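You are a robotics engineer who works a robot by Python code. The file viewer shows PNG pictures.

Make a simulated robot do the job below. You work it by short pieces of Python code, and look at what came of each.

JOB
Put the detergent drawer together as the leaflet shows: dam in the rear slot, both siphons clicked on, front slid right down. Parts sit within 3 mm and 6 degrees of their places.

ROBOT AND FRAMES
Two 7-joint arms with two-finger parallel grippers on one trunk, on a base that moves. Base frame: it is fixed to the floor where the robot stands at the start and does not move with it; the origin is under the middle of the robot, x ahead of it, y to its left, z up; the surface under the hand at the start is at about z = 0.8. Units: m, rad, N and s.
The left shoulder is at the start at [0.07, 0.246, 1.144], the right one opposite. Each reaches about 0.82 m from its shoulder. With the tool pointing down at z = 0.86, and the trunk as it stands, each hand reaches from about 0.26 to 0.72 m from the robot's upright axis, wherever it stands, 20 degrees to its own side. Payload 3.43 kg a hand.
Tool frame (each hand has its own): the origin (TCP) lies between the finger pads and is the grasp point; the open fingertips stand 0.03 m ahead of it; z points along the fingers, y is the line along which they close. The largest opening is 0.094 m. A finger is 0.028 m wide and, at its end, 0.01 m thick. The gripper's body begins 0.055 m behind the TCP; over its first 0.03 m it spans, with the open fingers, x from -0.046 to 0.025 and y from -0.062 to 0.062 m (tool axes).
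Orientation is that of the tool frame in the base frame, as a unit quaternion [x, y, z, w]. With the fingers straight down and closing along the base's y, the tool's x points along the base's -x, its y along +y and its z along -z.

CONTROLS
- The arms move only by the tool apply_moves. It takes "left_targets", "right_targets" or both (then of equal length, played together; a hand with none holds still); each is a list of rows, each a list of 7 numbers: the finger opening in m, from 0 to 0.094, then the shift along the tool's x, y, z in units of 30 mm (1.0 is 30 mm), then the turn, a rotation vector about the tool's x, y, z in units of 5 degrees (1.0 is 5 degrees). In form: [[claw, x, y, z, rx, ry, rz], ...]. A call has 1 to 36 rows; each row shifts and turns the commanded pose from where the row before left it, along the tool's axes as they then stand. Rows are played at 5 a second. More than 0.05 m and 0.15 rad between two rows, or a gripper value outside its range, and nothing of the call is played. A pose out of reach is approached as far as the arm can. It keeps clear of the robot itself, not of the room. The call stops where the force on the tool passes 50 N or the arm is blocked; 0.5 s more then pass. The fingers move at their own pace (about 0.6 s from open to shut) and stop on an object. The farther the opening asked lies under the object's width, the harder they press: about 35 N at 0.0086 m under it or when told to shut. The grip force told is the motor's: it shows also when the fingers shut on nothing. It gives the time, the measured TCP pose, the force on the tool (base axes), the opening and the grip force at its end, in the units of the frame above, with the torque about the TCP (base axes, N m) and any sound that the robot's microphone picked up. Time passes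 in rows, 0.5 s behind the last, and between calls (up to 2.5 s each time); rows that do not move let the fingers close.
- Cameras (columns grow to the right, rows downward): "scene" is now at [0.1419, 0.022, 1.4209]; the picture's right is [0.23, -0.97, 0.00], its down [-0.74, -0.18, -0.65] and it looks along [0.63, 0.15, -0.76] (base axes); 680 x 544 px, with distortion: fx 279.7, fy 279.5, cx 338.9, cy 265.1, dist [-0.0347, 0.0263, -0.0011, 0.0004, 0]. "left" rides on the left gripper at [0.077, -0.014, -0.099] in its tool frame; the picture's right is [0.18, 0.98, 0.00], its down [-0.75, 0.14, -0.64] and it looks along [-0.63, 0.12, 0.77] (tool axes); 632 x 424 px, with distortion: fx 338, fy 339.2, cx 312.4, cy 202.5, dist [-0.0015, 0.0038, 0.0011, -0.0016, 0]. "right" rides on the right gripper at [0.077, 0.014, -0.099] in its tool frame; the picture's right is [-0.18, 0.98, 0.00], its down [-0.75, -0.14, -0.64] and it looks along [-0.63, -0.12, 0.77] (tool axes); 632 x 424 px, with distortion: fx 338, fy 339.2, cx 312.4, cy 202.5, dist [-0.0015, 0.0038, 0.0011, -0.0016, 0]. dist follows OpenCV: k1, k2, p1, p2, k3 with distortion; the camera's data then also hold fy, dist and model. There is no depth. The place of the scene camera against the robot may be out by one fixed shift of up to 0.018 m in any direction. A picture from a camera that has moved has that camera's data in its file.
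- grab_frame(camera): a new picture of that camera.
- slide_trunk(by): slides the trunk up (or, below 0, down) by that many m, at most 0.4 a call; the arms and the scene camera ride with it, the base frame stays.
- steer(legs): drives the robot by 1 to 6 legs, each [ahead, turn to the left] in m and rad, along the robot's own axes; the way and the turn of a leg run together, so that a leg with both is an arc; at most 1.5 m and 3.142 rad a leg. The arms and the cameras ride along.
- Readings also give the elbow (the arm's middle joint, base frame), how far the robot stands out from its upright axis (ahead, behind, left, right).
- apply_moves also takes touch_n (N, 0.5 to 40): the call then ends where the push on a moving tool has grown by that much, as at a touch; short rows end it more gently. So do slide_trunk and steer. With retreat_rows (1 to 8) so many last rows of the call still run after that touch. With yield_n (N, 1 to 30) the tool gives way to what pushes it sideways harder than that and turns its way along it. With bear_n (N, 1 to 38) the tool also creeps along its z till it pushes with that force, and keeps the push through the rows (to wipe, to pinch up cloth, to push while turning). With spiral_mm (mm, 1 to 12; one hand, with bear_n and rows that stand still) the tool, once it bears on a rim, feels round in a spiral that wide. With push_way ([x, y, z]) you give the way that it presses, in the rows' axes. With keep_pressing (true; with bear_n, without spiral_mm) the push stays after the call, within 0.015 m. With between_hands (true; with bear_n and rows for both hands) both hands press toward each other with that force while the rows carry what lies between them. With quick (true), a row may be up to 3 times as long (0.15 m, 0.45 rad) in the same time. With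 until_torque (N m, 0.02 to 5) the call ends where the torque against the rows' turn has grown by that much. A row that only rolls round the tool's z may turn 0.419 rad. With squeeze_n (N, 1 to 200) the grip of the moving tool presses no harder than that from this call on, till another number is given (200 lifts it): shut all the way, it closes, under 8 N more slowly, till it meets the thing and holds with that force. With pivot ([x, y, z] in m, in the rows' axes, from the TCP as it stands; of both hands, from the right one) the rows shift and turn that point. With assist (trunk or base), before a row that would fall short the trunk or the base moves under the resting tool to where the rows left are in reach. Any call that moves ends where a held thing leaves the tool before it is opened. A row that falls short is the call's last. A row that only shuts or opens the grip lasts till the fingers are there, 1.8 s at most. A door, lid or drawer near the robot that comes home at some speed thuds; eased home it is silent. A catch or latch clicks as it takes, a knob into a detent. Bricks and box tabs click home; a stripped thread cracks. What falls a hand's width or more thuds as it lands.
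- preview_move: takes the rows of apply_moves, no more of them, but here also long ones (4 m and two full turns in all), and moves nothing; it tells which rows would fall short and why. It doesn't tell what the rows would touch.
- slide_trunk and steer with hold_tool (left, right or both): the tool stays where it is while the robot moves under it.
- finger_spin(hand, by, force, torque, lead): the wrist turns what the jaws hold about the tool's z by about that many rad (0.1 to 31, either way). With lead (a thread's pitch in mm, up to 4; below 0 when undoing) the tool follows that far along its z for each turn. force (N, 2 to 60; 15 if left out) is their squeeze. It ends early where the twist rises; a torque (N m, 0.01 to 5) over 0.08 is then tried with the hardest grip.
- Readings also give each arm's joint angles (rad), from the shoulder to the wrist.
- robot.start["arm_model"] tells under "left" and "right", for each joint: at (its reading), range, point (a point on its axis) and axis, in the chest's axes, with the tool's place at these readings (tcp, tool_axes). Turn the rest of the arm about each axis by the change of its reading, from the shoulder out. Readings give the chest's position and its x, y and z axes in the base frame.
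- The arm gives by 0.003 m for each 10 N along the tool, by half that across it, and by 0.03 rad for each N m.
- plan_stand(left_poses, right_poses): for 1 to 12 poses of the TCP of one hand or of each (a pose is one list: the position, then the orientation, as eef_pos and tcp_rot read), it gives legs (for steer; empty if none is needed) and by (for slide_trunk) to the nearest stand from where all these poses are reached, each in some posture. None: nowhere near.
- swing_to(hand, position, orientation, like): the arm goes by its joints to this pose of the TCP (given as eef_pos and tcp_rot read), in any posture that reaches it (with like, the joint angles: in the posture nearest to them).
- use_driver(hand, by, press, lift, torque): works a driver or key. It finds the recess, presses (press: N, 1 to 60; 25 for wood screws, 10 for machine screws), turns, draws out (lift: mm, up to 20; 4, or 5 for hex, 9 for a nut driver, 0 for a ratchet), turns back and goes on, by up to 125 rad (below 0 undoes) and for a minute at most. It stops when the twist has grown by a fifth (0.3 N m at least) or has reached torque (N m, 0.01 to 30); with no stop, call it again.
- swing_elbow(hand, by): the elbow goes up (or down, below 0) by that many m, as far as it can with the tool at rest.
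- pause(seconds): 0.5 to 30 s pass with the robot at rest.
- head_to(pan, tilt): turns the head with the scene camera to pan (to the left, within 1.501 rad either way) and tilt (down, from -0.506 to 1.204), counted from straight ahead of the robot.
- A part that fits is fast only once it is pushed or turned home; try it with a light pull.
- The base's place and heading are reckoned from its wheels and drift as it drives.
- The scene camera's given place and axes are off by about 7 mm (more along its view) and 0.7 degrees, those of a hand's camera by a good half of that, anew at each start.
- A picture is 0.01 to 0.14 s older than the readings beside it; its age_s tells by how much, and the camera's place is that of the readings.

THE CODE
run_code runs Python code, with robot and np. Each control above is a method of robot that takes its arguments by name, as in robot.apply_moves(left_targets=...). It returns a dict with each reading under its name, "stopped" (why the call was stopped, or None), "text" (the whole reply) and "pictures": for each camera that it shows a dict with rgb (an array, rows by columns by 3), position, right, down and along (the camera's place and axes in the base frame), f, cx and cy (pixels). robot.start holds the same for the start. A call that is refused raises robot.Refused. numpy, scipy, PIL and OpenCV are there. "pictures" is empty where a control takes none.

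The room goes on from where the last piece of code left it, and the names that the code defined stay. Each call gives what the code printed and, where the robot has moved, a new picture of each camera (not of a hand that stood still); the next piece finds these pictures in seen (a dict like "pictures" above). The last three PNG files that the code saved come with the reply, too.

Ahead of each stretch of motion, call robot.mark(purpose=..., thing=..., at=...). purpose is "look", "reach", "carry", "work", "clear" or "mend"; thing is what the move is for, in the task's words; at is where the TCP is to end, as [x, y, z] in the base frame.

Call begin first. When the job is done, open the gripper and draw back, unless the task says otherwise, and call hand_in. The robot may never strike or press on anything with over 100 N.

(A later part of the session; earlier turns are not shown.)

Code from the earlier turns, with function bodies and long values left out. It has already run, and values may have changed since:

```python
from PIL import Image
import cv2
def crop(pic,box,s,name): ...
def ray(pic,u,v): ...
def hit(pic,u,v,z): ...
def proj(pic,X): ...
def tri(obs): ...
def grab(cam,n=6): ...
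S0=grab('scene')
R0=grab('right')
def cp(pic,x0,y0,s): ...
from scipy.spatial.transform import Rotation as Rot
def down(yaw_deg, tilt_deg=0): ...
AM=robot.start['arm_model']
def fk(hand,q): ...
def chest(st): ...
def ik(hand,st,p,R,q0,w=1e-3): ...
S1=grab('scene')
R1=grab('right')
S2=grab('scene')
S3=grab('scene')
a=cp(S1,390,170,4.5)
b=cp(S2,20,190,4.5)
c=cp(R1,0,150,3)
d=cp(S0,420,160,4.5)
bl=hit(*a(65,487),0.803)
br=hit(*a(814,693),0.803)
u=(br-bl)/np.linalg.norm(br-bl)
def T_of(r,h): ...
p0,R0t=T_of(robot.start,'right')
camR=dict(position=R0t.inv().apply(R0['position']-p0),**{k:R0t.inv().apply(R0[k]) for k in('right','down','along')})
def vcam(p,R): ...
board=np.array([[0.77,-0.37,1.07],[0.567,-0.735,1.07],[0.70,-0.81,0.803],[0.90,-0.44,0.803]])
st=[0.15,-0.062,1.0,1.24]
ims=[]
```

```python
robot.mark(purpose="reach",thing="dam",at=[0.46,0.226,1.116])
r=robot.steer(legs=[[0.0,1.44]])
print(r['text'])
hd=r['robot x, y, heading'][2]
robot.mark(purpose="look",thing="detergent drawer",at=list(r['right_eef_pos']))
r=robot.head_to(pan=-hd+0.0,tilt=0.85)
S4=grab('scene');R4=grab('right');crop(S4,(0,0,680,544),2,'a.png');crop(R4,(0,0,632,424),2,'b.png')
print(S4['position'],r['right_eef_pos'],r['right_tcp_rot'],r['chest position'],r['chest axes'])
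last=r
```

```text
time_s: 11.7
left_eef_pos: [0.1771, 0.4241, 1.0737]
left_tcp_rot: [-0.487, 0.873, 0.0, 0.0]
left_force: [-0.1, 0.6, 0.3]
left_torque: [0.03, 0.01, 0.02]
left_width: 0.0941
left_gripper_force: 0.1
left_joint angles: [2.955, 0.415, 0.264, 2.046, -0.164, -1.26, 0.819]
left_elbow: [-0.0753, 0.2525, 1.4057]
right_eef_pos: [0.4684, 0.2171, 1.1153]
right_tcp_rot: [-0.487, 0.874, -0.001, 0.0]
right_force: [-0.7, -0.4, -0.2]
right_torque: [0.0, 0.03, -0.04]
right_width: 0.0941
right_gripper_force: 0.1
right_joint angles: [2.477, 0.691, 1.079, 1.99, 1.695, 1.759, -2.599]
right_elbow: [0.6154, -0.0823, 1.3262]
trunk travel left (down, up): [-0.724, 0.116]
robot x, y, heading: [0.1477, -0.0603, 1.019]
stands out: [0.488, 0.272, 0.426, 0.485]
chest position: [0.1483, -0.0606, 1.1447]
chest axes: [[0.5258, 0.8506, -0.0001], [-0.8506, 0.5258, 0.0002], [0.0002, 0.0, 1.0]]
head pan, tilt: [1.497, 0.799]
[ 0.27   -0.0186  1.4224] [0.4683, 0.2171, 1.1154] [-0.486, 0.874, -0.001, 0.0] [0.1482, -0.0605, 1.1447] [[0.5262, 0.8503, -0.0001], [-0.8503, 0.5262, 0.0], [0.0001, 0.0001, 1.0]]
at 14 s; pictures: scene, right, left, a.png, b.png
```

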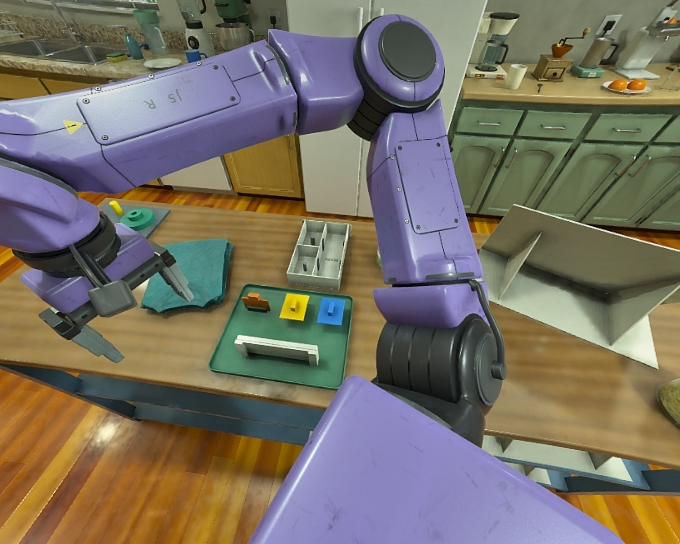

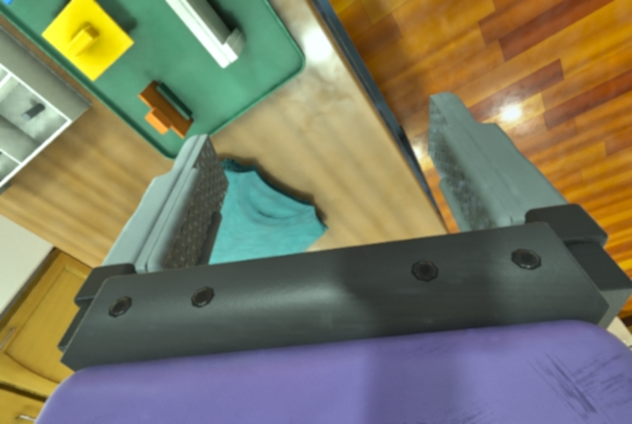

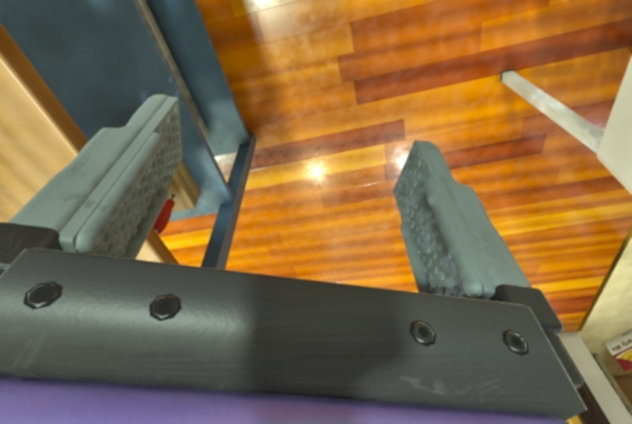

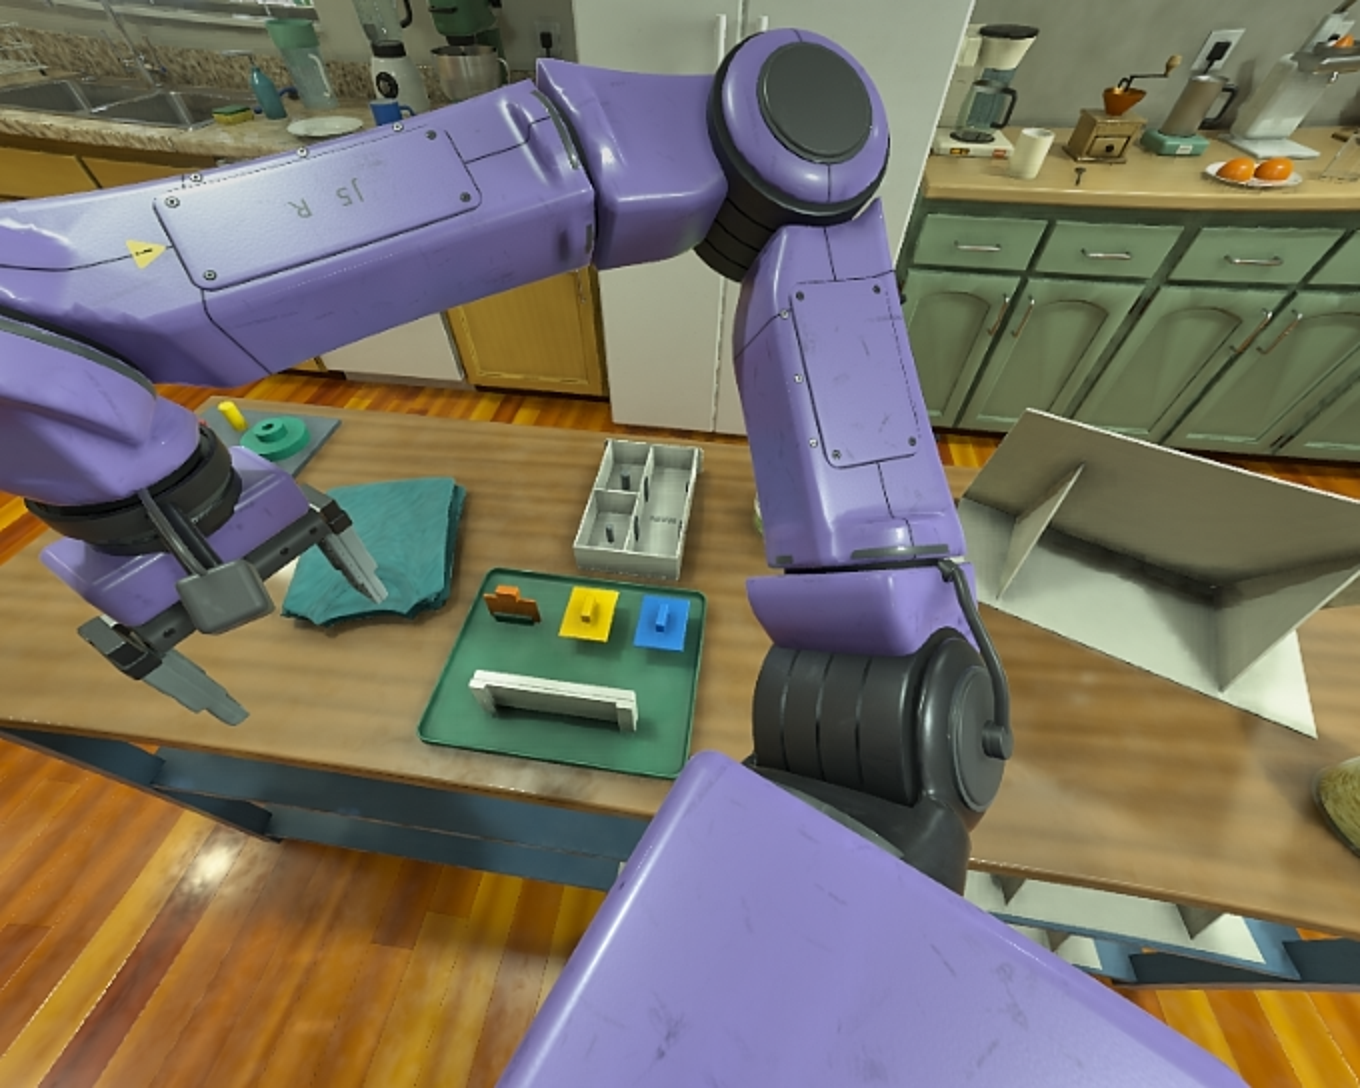

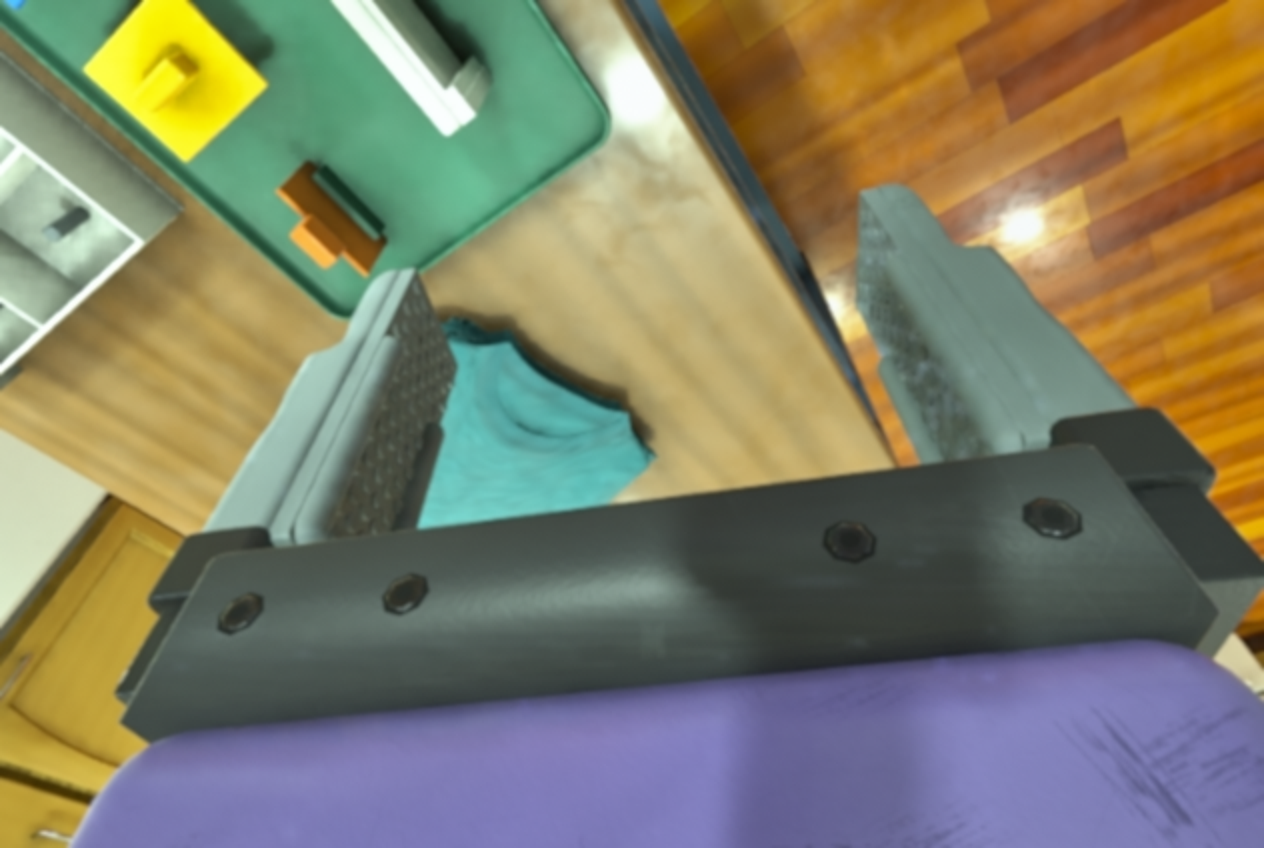

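```python
from scipy.spatial.transform import Slerp
from scipy.interpolate import CubicSpline,PchipInterpolator
print(tri([(S4,513.5,204),(S2,41.7,297)]),hit(S4,480,249,0.803),hit(S4,658,368,0.803))
ST=[0.1482,-0.0605,1.0167,1.1447]
def rows_from(p,R,poses,w):
    rows=[];ws=np.broadcast_to(w,(len(poses),))
    for (p2,R2),wi in zip(poses,ws):
        rows.append([float(wi)]+list(R.inv().apply(np.array(p2)-p)/0.03)+list(np.degrees((R.inv()*R2).as_rotvec())/5));p,R=np.array(p2),R2
    return [[float(x) for x in r] for r in rows]
def yt_of(R):
    y=R.apply([0,1,0]);yaw=np.degrees(np.arctan2(-y[0],y[1]))
    z=Rot.from_euler('z',-yaw,degrees=True).apply(R.apply([0,0,1]))
    return yaw,np.degrees(np.arctan2(z[0],-z[2]))
def path(keys,step=0.04,astep=0.13):
    # keys: [x,y,z,yaw,tilt]; smooth curve through them, eased at both ends
    K=np.array(keys,float)
    c=lambda D:np.maximum(np.linalg.norm(D[:,:3],axis=1)/step,np.radians(np.linalg.norm(D[:,3:],axis=1))/astep)
    s=np.r_[0,np.cumsum(c(np.diff(K,axis=0))+1e-6)]
    F=PchipInterpolator(s,K)(np.linspace(0,s[-1],400))
    s2=np.r_[0,np.cumsum(c(np.diff(F,axis=0)))]
    n=max(1,int(np.ceil(s2[-1]+1)))
    wts=np.ones(n); 
    if n>2: wts[0]=0.55;wts[-1]=0.45
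    t=np.cumsum(wts)/wts.sum()*s2[-1]
    G=np.array([np.interp(t,s2,F[:,i]) for i in range(5)]).T
    return [(g[:3],down(g[3],g[4])) for g in G]
def cur():
    p,R=T_of(last,'right');y,t=yt_of(R)
    if y>100:y-=360
    return list(p)+[y,t]
ims=[]
for p,yaw,tilt in(([0.87,-0.41,1.18],-155,10),([0.88,-0.40,1.16],-150,12),([0.86,-0.45,1.17],-160,8),([0.89,-0.38,1.16],-140,12)):
    R=down(yaw,tilt);uv=proj(vcam(p,R),board)
    im=R0['rgb'].copy();cv2.polylines(im,[uv.astype(np.int32)],True,(255,0,0),2);ims.append(im)
    q=np.array(last['right_joint angles'])
    ps=path([cur(),[0.76,0.08,1.10,-30,0],p+[yaw,tilt]])
    for pp_,RR in ps[::2]+ps[-1:]: q,e,el=ik('right',ST,pp_,RR,q)
    print(len(ps),q.round(2),round(e,4),el.round(2),vcam(p,R)['position'].round(3))
    print(robot.preview_move(right_targets=rows_from(*T_of(last,'right'),ps,0.094))['text'])
Image.fromarray(np.vstack([np.hstack(ims[:2]),np.hstack(ims[2:])])).save('a.png')
```

```text
(array([ 0.68069758, -0.3312636 ,  1.12785927]), [array([ 1.2, -3.2]), array([3.5, 3.1])]) [ 0.88108742 -0.46027385  0.803     ] [ 0.50863522 -0.72648266  0.803     ]
30 [ 0.63  2.03  2.54  0.62  0.36  2.82 -1.92] 0.0 [ 0.6  -0.31  1.25] [ 0.959 -0.384  1.264]
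every row is in reach
30 [ 0.65  1.98  2.54  0.65  0.33  2.8  -1.95] 0.0 [ 0.6  -0.31  1.24] [ 0.969 -0.364  1.241]
every row is in reach
31 [ 0.73  2.01  2.52  0.52  0.3   2.77 -1.9 ] 0.0 [ 0.6  -0.32  1.24] [ 0.948 -0.432  1.258]
every row is in reach
28 [ 0.6   2.    2.54  0.71  0.48  2.69 -1.95] 0.0 [ 0.6  -0.31  1.24] [ 0.972 -0.329  1.241]
every row is in reach
at 14 s; pictures: scene, a.png
```

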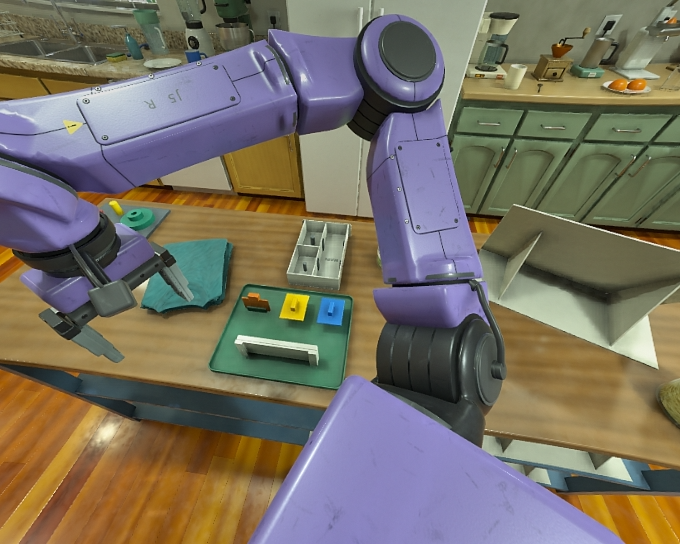

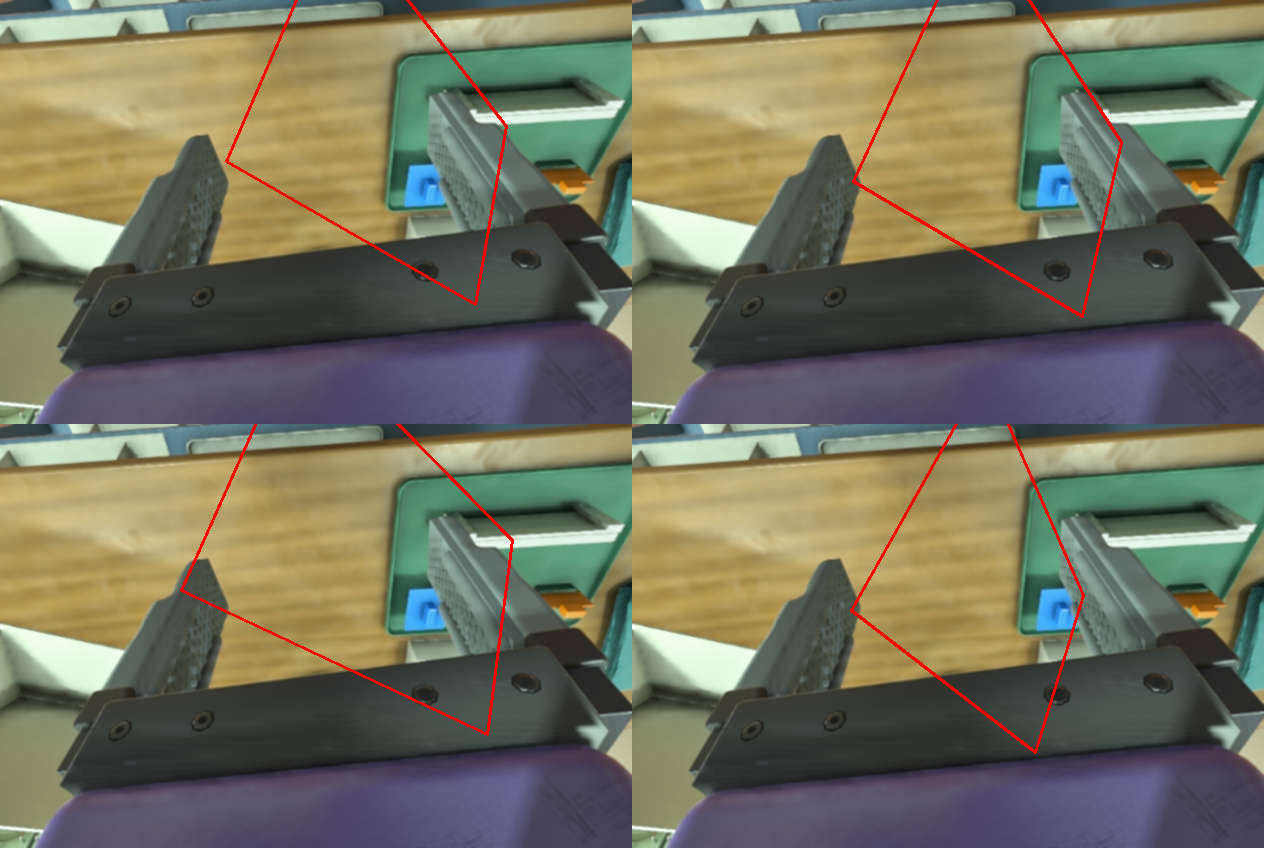

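```python
V={}
def keep(name,n=6):
    p=grab('right',n);p['tp'],p['tR']=T_of(last,'right');p['w']=last['right_width'];V[name]=p;return p
R4['tp'],R4['tR']=T_of(last,'right');V['r4']=R4
def brief(r):
    p,R=T_of(r,'right');y,t=yt_of(R)
    print('stop:',r['stopped'],'| p',np.round(p,4),'yaw %.2f tilt %.2f roll %.2f'%(y,t,np.degrees(np.arcsin(R.apply([0,1,0])[2]))),'w',r['right_width'],'gf',r['right_gripper_force'],'F',r['right_force'],'T',r['right_torque'])
    print('  q',r['right_joint angles'],'elbow',r['right_elbow'],'chest',r['chest position'])
    for l in r['text'].split('\n'):
        if not l.startswith(('left_','right_','time_s','trunk tr','robot x','stands out','chest','head pan')): print('  >',l)
def play(ps,w,**kw):
    global last
    last=robot.apply_moves(right_targets=rows_from(*T_of(last,'right'),ps,w),**kw);brief(last);return last
robot.mark(purpose="look",thing="leaflet",at=[0.89,-0.42,1.17])
play(path([cur(),[0.72,0.06,1.08,-15,0]],astep=0.14),0.094)
keep('v1');crop(V['v1'],(0,0,632,424),2,'a.png')
play(path([cur(),[0.86,-0.17,1.14,-90,0],[0.89,-0.42,1.17,-157,3]],astep=0.14),0.094)
keep('leaf',10);crop(V['leaf']['rgb'][::-1,::-1].copy(),(60,100,480,424),3.3,'b.png')
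```

```text
stop: None | p [0.7219 0.0592 1.0793] yaw -14.93 tilt -0.10 roll -0.13 w 0.0941 gf 0.0 F [-0.3, -0.3, -0.2] T [-0.01, -0.04, -0.01]
  q [2.639, 1.52, 0.846, 1.958, 0.852, 2.381, -2.316] elbow [0.6582, -0.2564, 1.1657] chest [0.1482, -0.0605, 1.1448]
  > right joints allow a turn about the tool's z of: [5.236, -0.698]
stop: None | p [ 0.8879 -0.4189  1.1694] yaw -157.16 tilt 3.03 roll -0.03 w 0.0941 gf 0.0 F [-0.3, -0.7, -0.2] T [-0.02, 0.0, -0.01]
  q [0.552, 2.075, 2.375, 0.565, 0.974, 2.421, -1.587] elbow [0.5926, -0.307, 1.2594] chest [0.1484, -0.0607, 1.1446]
  > right joints allow a turn about the tool's z of: [4.712, -1.396]
at 22 s; pictures: scene, right, a.png, b.png
```

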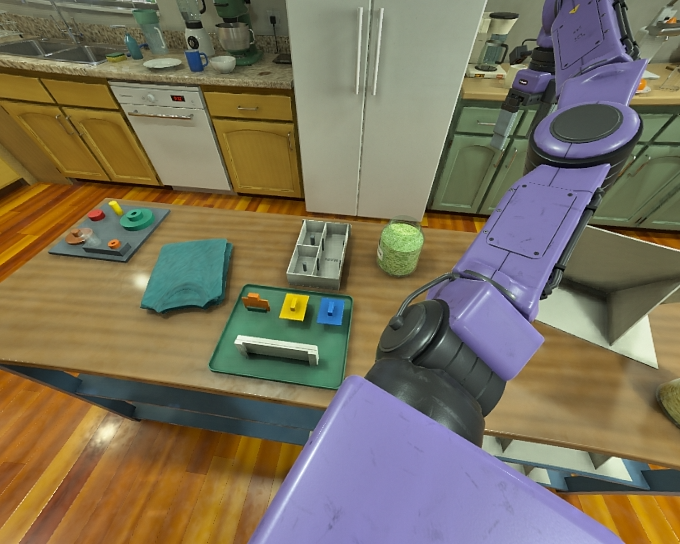

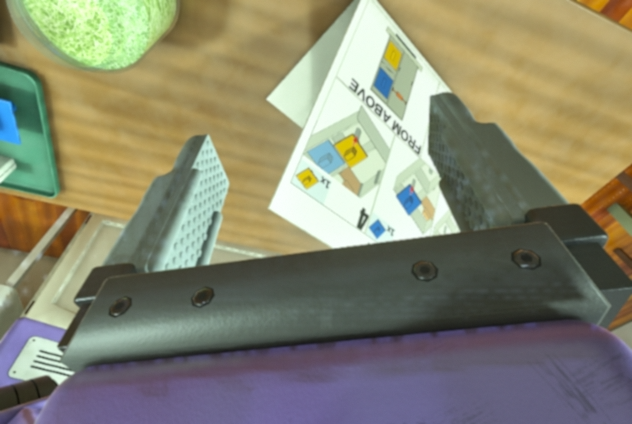

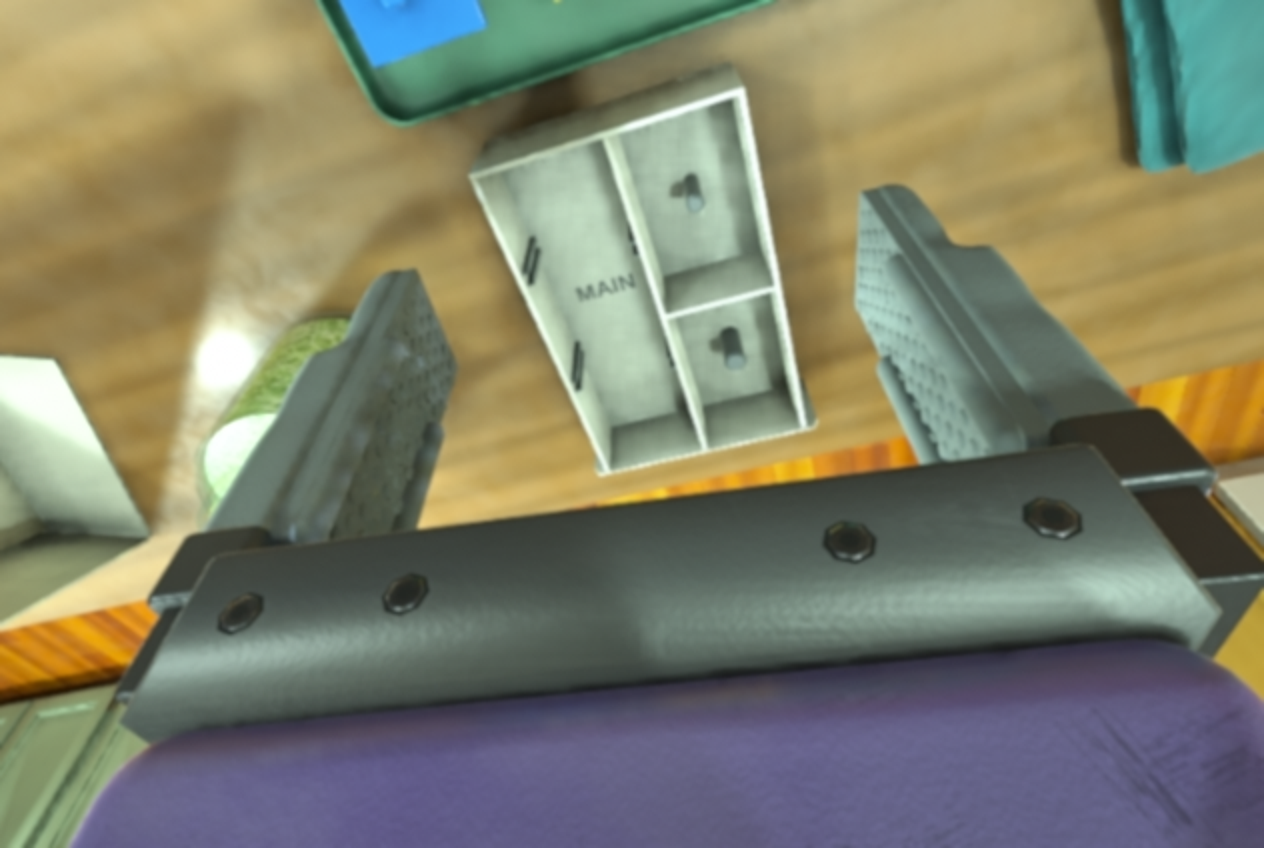

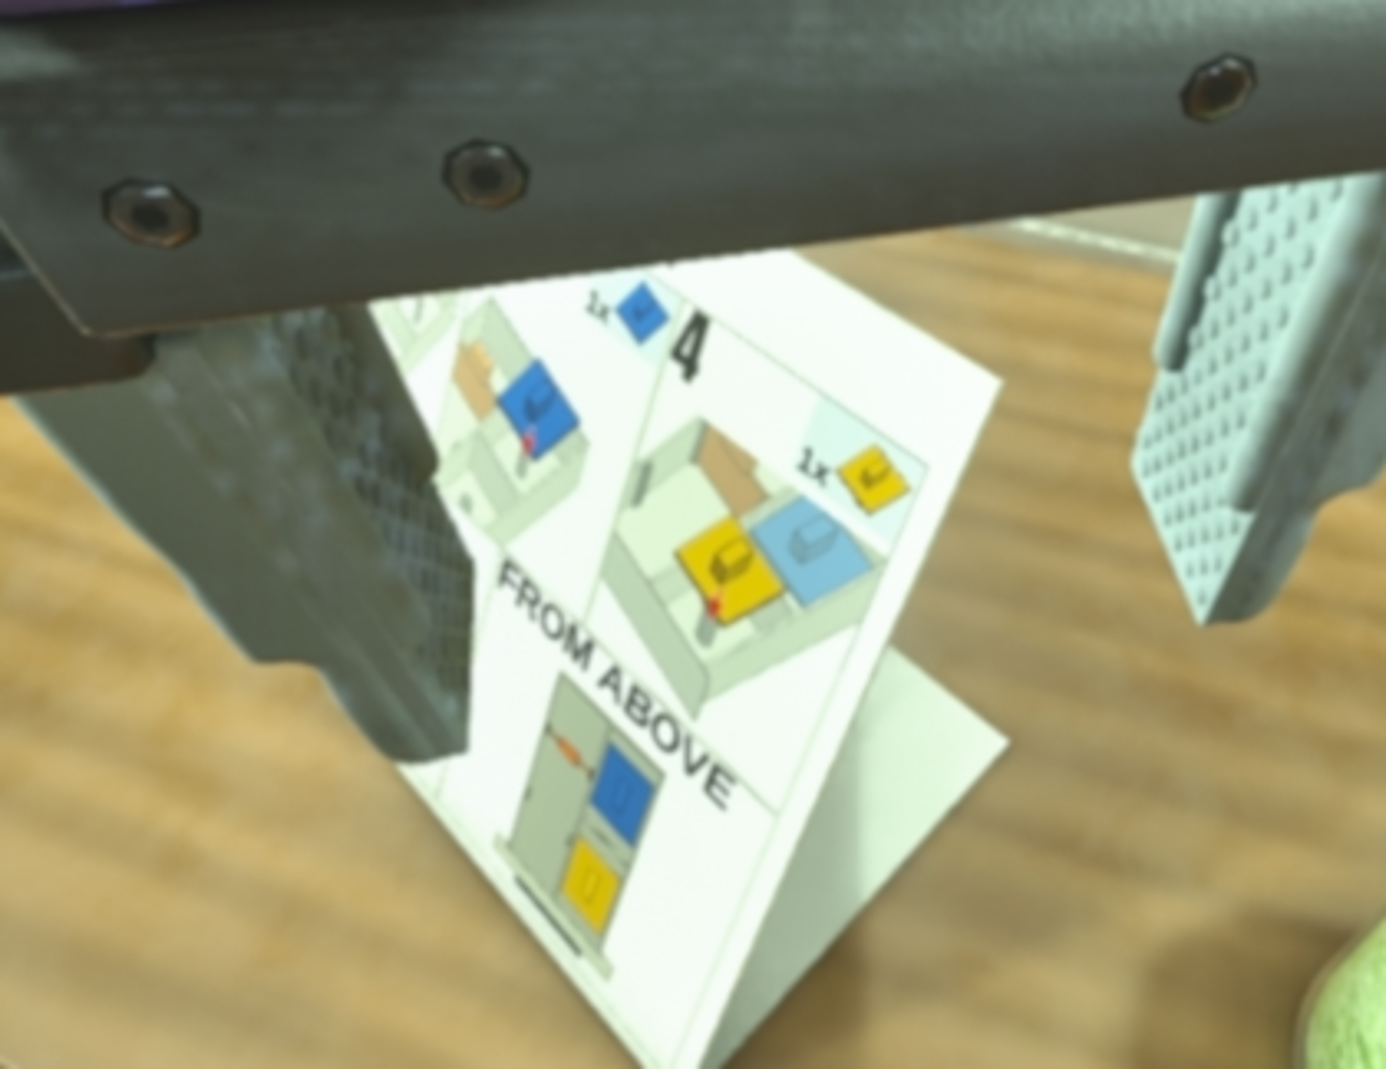

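```python
Lf=V['leaf'];S5=grab('scene')
def fl(X,Y): return (Lf,631-(60+X/3.3-0.5),423-(100+Y/3.3-0.5))
X,e=tri([fl(1003,381),(S4,513.5,204)]);print(X,e)
b0=hit(*fl(1010,742),0.803);b1=hit(*fl(680,1105),0.803);b2=hit(*fl(400,768),0.803);print(b0,b1,b2)
u=(b2-b1)/np.linalg.norm(b2-b1)
dd=ray(*fl(1003,381));t=((b1-Lf['position'])@u)/(dd@u);TL=Lf['position']+t*dd;print(TL)
board=np.array([TL,TL+0.42*u,b1+0.42*u,b1])
ims=[]
for p,yaw,tilt in(([0.885,-0.41,1.16],-130,14),([0.89,-0.38,1.15],-128,16),([0.89,-0.40,1.15],-135,12),([0.89,-0.35,1.14],-122,18)):
    R=down(yaw,tilt);uv=proj(vcam(p,R),board)
    im=R0['rgb'].copy();cv2.polylines(im,[uv.astype(np.int32)],True,(255,0,0),2);ims.append(im)
    ps=path([cur(),p+[yaw,tilt]])
    print(len(ps),vcam(p,R)['position'].round(3),robot.preview_move(right_targets=rows_from(*T_of(last,'right'),ps,0.094))['text'])
Image.fromarray(np.vstack([np.hstack(ims[:2]),np.hstack(ims[2:])])).save('a.png')
```

```text
[ 0.76929052 -0.40505241  1.05650671] [array([-4. , -3.4]), array([ 2.4, -0.2])]
[ 0.73697211 -0.38702143  0.803     ] [ 0.89889064 -0.48570085  0.803     ] [ 0.80473124 -0.64492931  0.803     ]
[ 0.76877652 -0.40875816  1.05933504]
5 [ 0.958 -0.344  1.238] every row is in reach
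6 [ 0.963 -0.309  1.224] every row is in reach
5 [ 0.967 -0.343  1.231] every row is in reach
7 [ 0.956 -0.27   1.211] every row is in reach
at 22 s; pictures: scene, a.png
```

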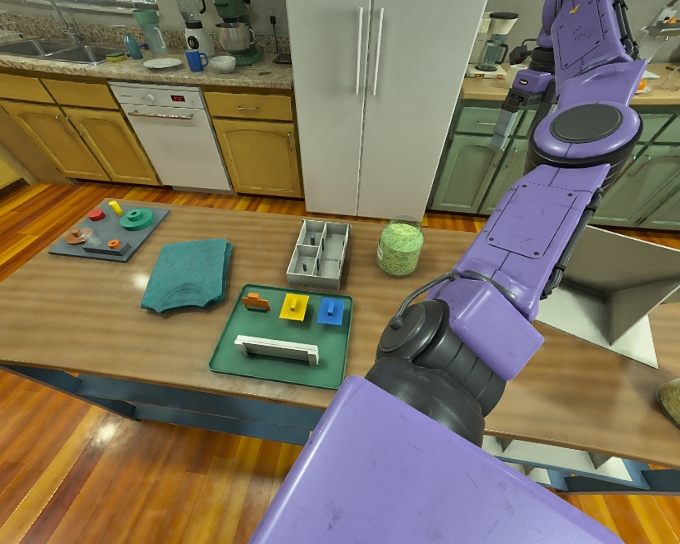

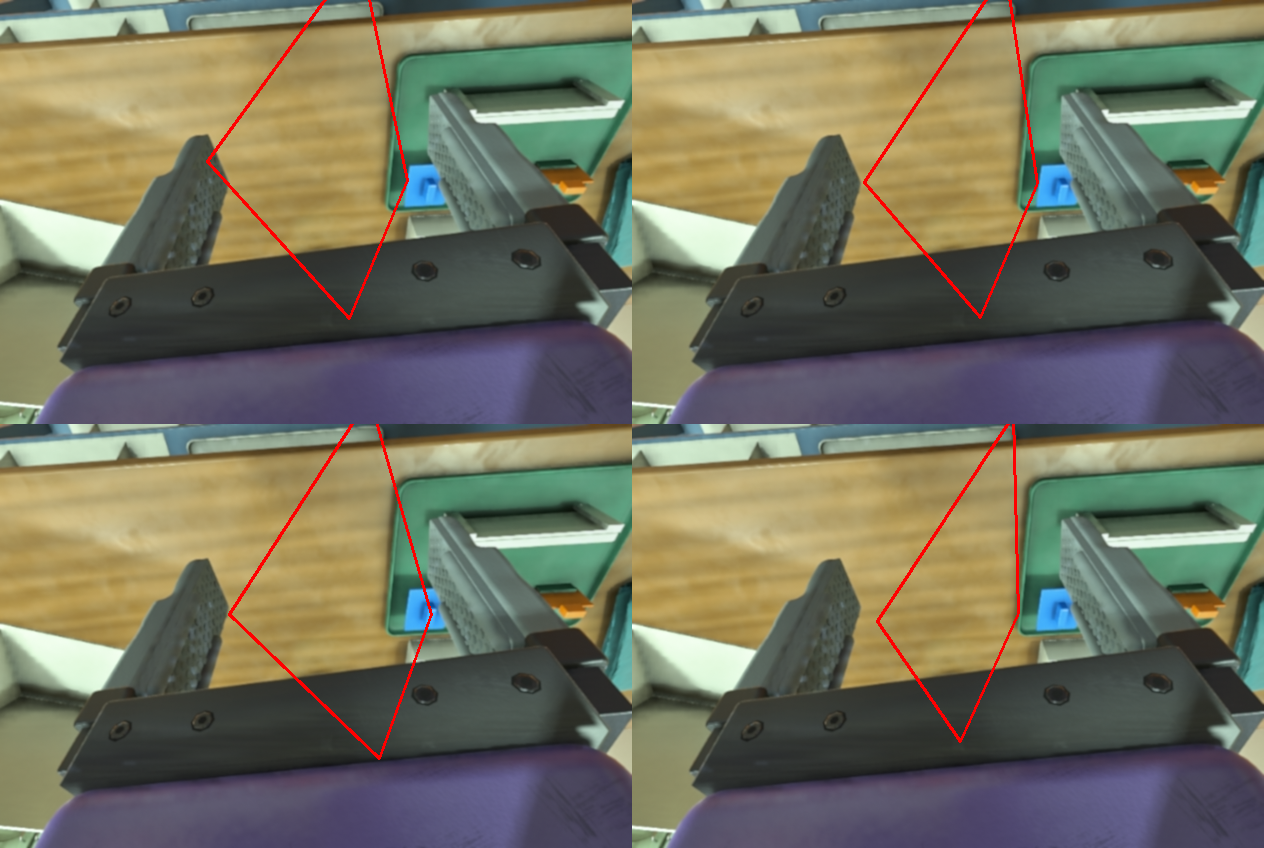

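```python
tg=[0.868,-0.44,1.16,-134,22]
ps=path([cur(),tg]);print(robot.preview_move(right_targets=rows_from(*T_of(last,'right'),ps,0.094))['text'])
robot.mark(purpose="look",thing="leaflet",at=tg[:3])
play(ps,0.094)
keep('leaf2',12)
def rect(pic,name):
    uv=proj(pic,board).astype(np.float32)
    H=cv2.getPerspectiveTransform(uv,np.float32([[1300,40],[40,40],[40,930],[1300,930]]))
    Image.fromarray(cv2.warpPerspective(pic['rgb'],H,(1340,970),flags=cv2.INTER_CUBIC)).save(name)
rect(V['leaf2'],'a.png');rect(V['leaf'],'b.png')
```

```text
every row is in reach
stop: None | p [ 0.8668 -0.442   1.1602] yaw -134.07 tilt 21.80 roll 0.03 w 0.0941 gf 0.0 F [-0.5, 0.1, -0.3] T [0.03, 0.0, 0.02]
  q [0.271, 2.136, 2.131, 0.607, 1.192, 2.358, -2.018] elbow [0.6046, -0.2859, 1.2764] chest [0.1484, -0.0607, 1.1447]
  > right joints allow a turn about the tool's z of: [5.411, -0.873]
at 23 s; pictures: scene, right, a.png, b.png
```

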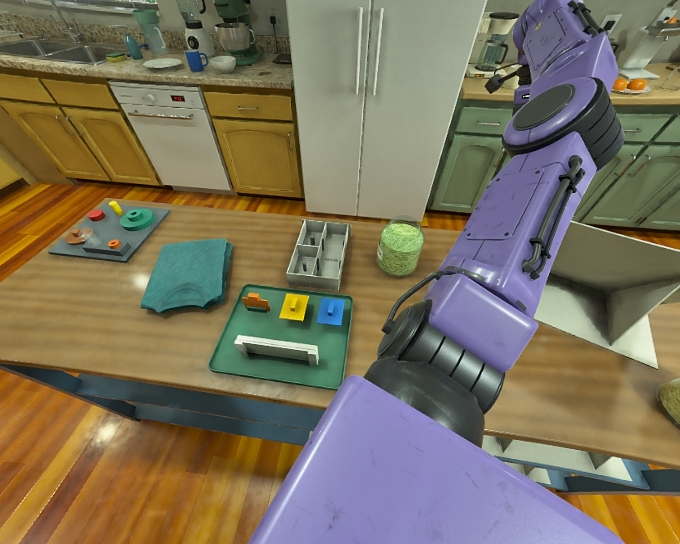

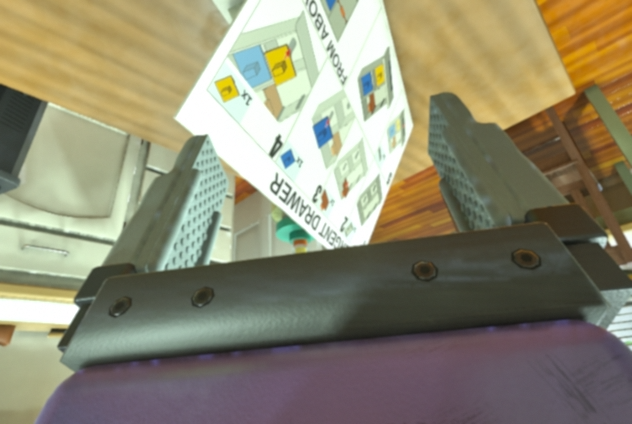

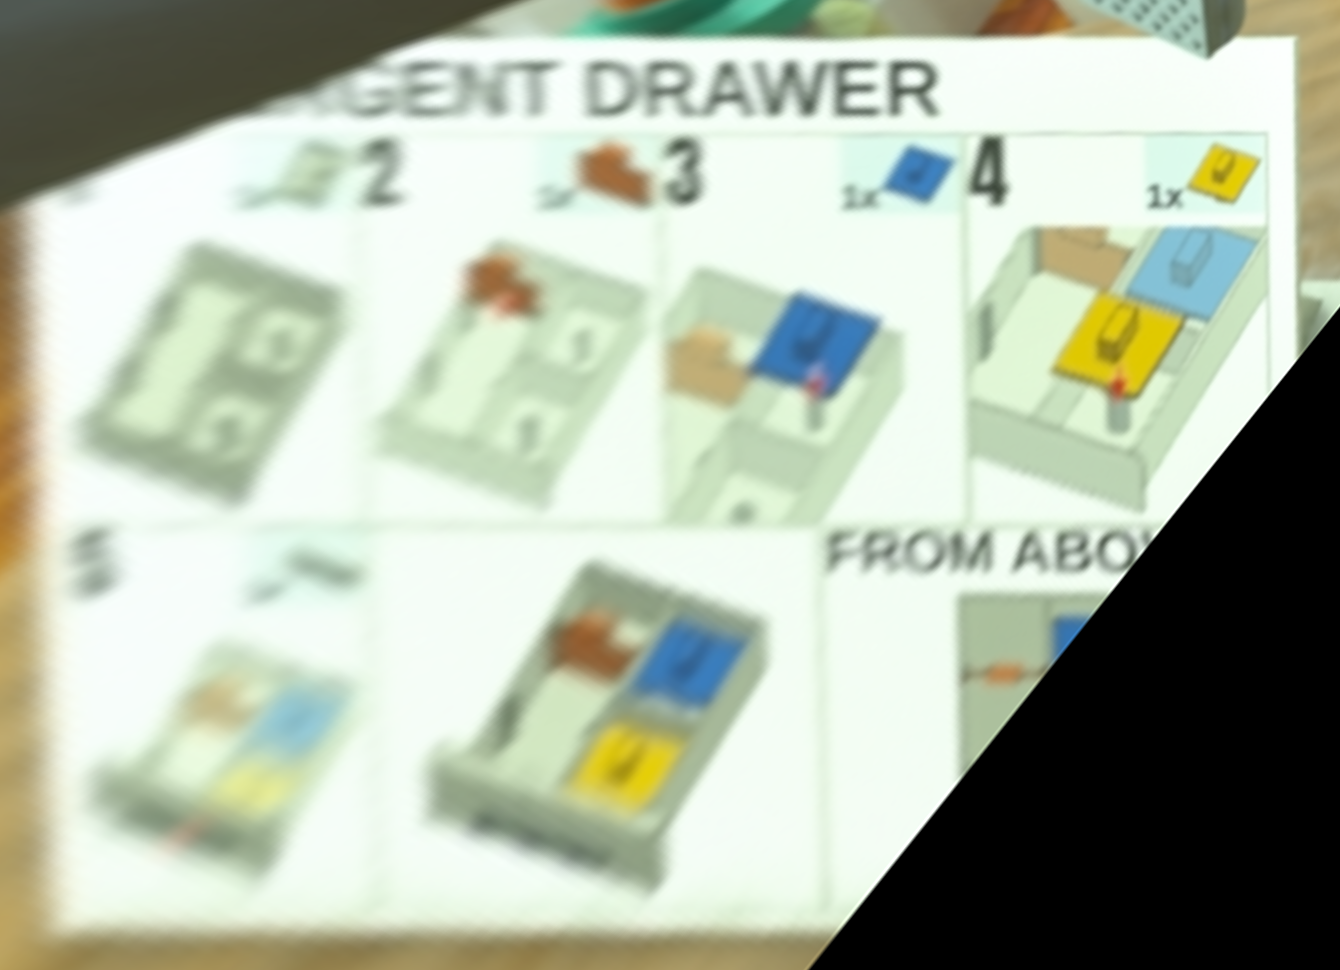

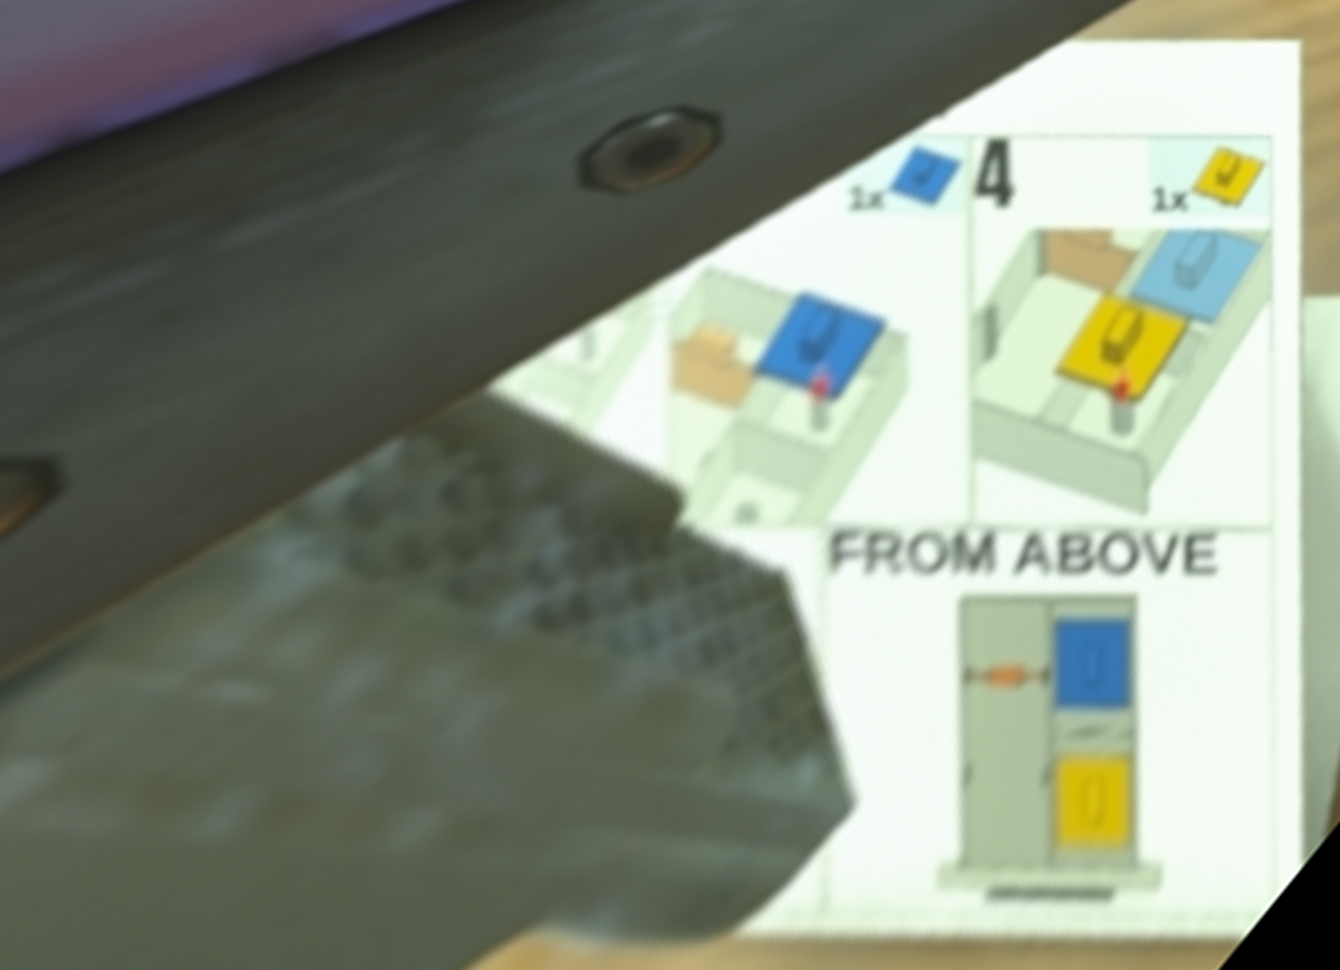

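```python
c1=cp(V['v1'],0,0,2);c4=cp(V['r4'],0,0,2)
print(tri([c1(745,88),c4(143,242)]),tri([c1(733,65),c4(183,211)]),tri([c1(778,289),c4(42,331)]))
for n,c in dict(NL=(745,88),NR=(470,176),FR=(600,474),FL=(817,427),slotR=(525,280),slotL=(640,255)).items(): print(n,hit(*c1(*c),0.85).round(4))
print('dam',hit(*c4(311,248),0.878).round(4),'yel',hit(*c4(163,83),0.872).round(4),'frontL',hit(*c4(448,135),0.872).round(4))
ps=path([cur(),[0.87,-0.18,1.12,-112,8],[0.83,0.10,1.0,-99,0]])
print(len(ps),robot.preview_move(right_targets=rows_from(*T_of(last,'right'),ps,0.094))['text'])
```

```text
(array([0.75389615, 0.10334174, 0.84059907]), [array([-3. ,  0.3]), array([1.7, 2.1])]) (array([0.75536308, 0.10363185, 0.79284579]), [array([-2.2,  0.3]), array([1.3, 1.6])]) (array([0.86166419, 0.08609297, 0.84420868]), [array([-1.6,  0.1]), array([1.1, 1.2])])
NL [0.7519 0.1056 0.85  ]
NR [ 0.7322 -0.0305  0.85  ]
FR [ 0.9457 -0.0669  0.85  ]
FL [0.9679 0.0802 0.85  ]
slotR [ 0.7936 -0.0358  0.85  ]
slotL [0.8071 0.0274 0.85  ]
dam [0.6558 0.1691 0.878 ] yel [0.6356 0.0771 0.872 ] frontL [0.5558 0.1821 0.872 ]
16 every row is in reach
at 23 s; pictures: scene
```

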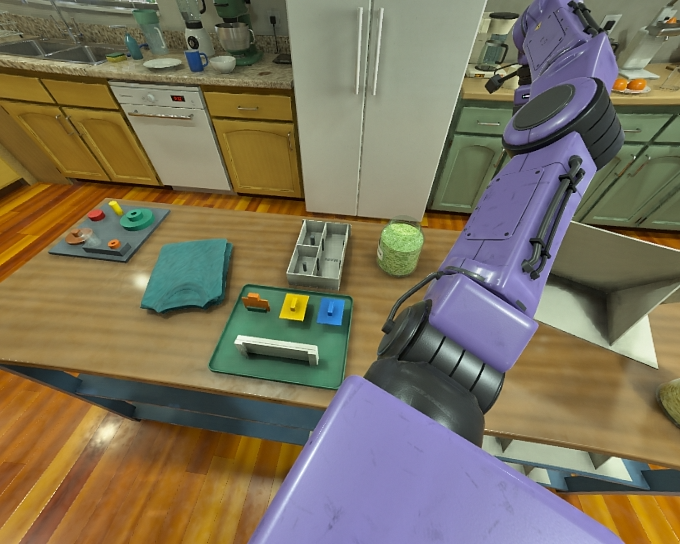

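```python
robot.mark(purpose="reach",thing="dam",at=[0.656,0.169,0.895])
play(path([cur(),[0.87,-0.2,1.12,-112,8],[0.825,0.085,1.0,-99,0]]),0.094)
keep('v2',8);crop(V['v2'],(100,0,560,280),3,'a.png')
```

```text
stop: None | p [0.8235 0.086  1.0002] yaw -98.92 tilt 0.06 roll 0.25 w 0.0941 gf 0.1 F [0.0, -1.6, 0.3] T [0.01, 0.0, 0.02]
  q [1.208, 1.375, 2.117, 1.581, 0.723, 2.199, -0.995] elbow [0.6761, -0.2095, 1.1283] chest [0.1483, -0.0608, 1.1447]
  > right joints allow a turn about the tool's z of: [4.014, -1.92]
at 27 s; pictures: scene, right, a.png
```

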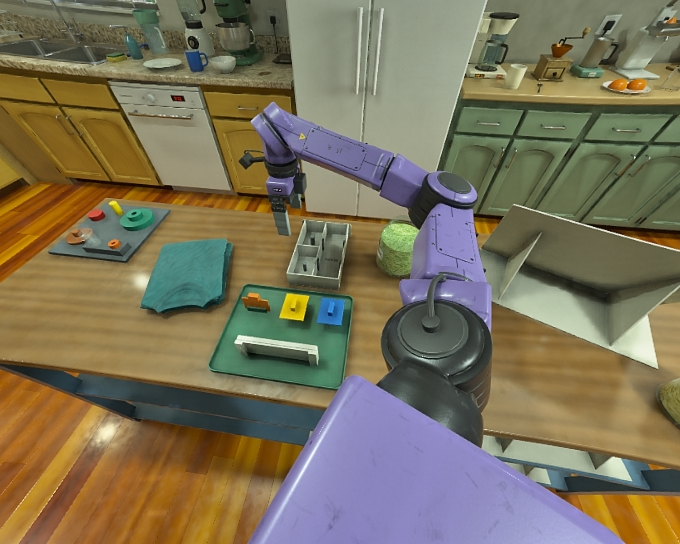

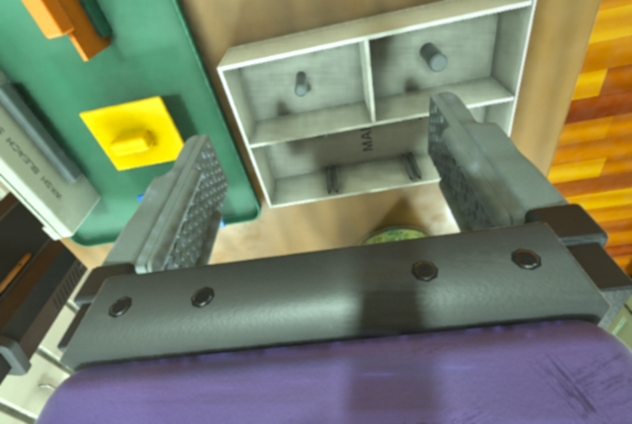

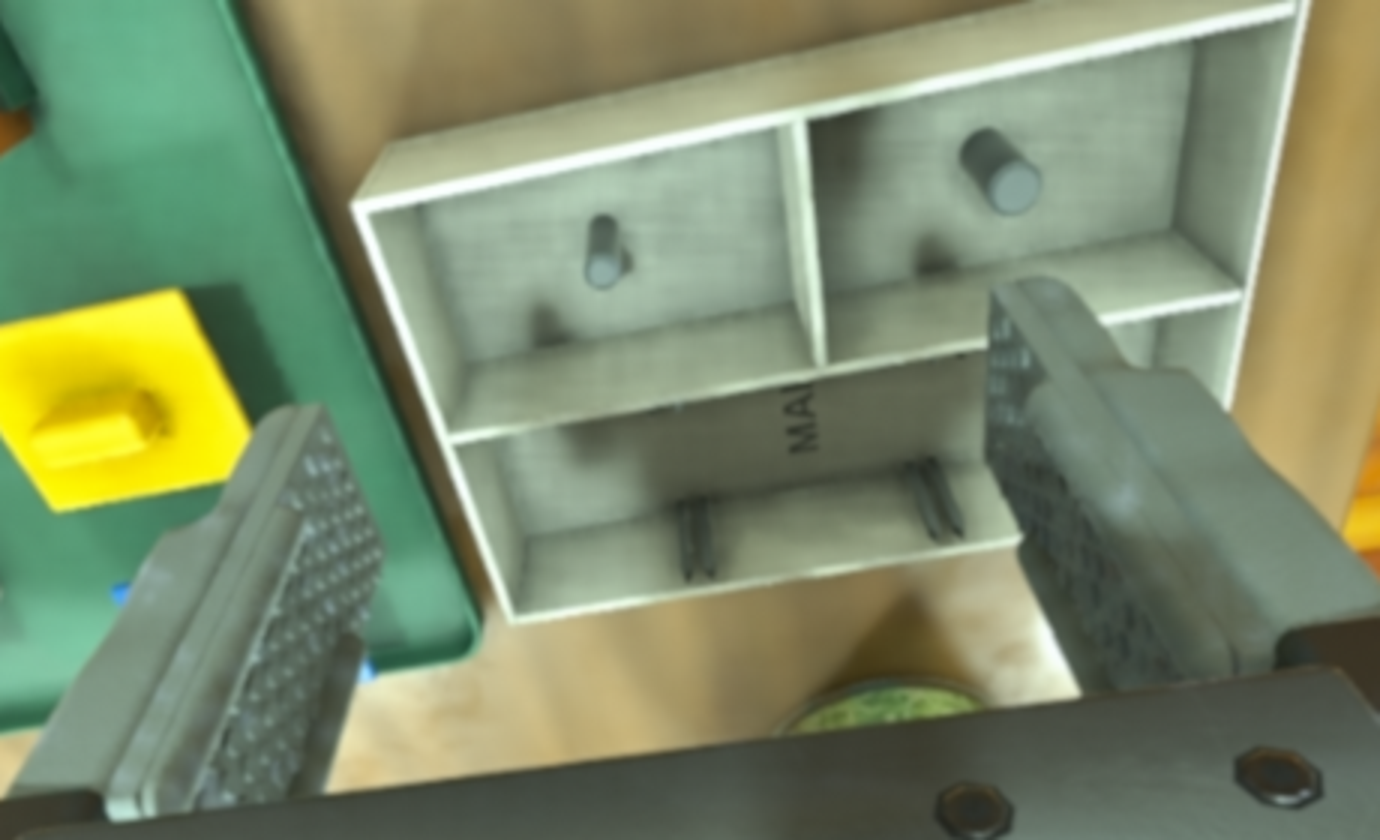

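```python
crop(V['r4'],(0,0,260,200),5,'a.png');crop(V['v2'],(0,0,230,250),4.4,'b.png');crop(V['v1'],(150,0,430,250),4.4,'c.png')
a=hit(*c4(277,190),0.855);b=hit(*c4(366,277),0.855);print(a,b,np.degrees(np.arctan2(-(b-a)[0],(b-a)[1])))
```

```text
[0.65503525 0.13880803 0.855     ] [0.66494598 0.20206213 0.855     ] -8.904775297814998
at 27 s; pictures: a.png, b.png, c.png
```

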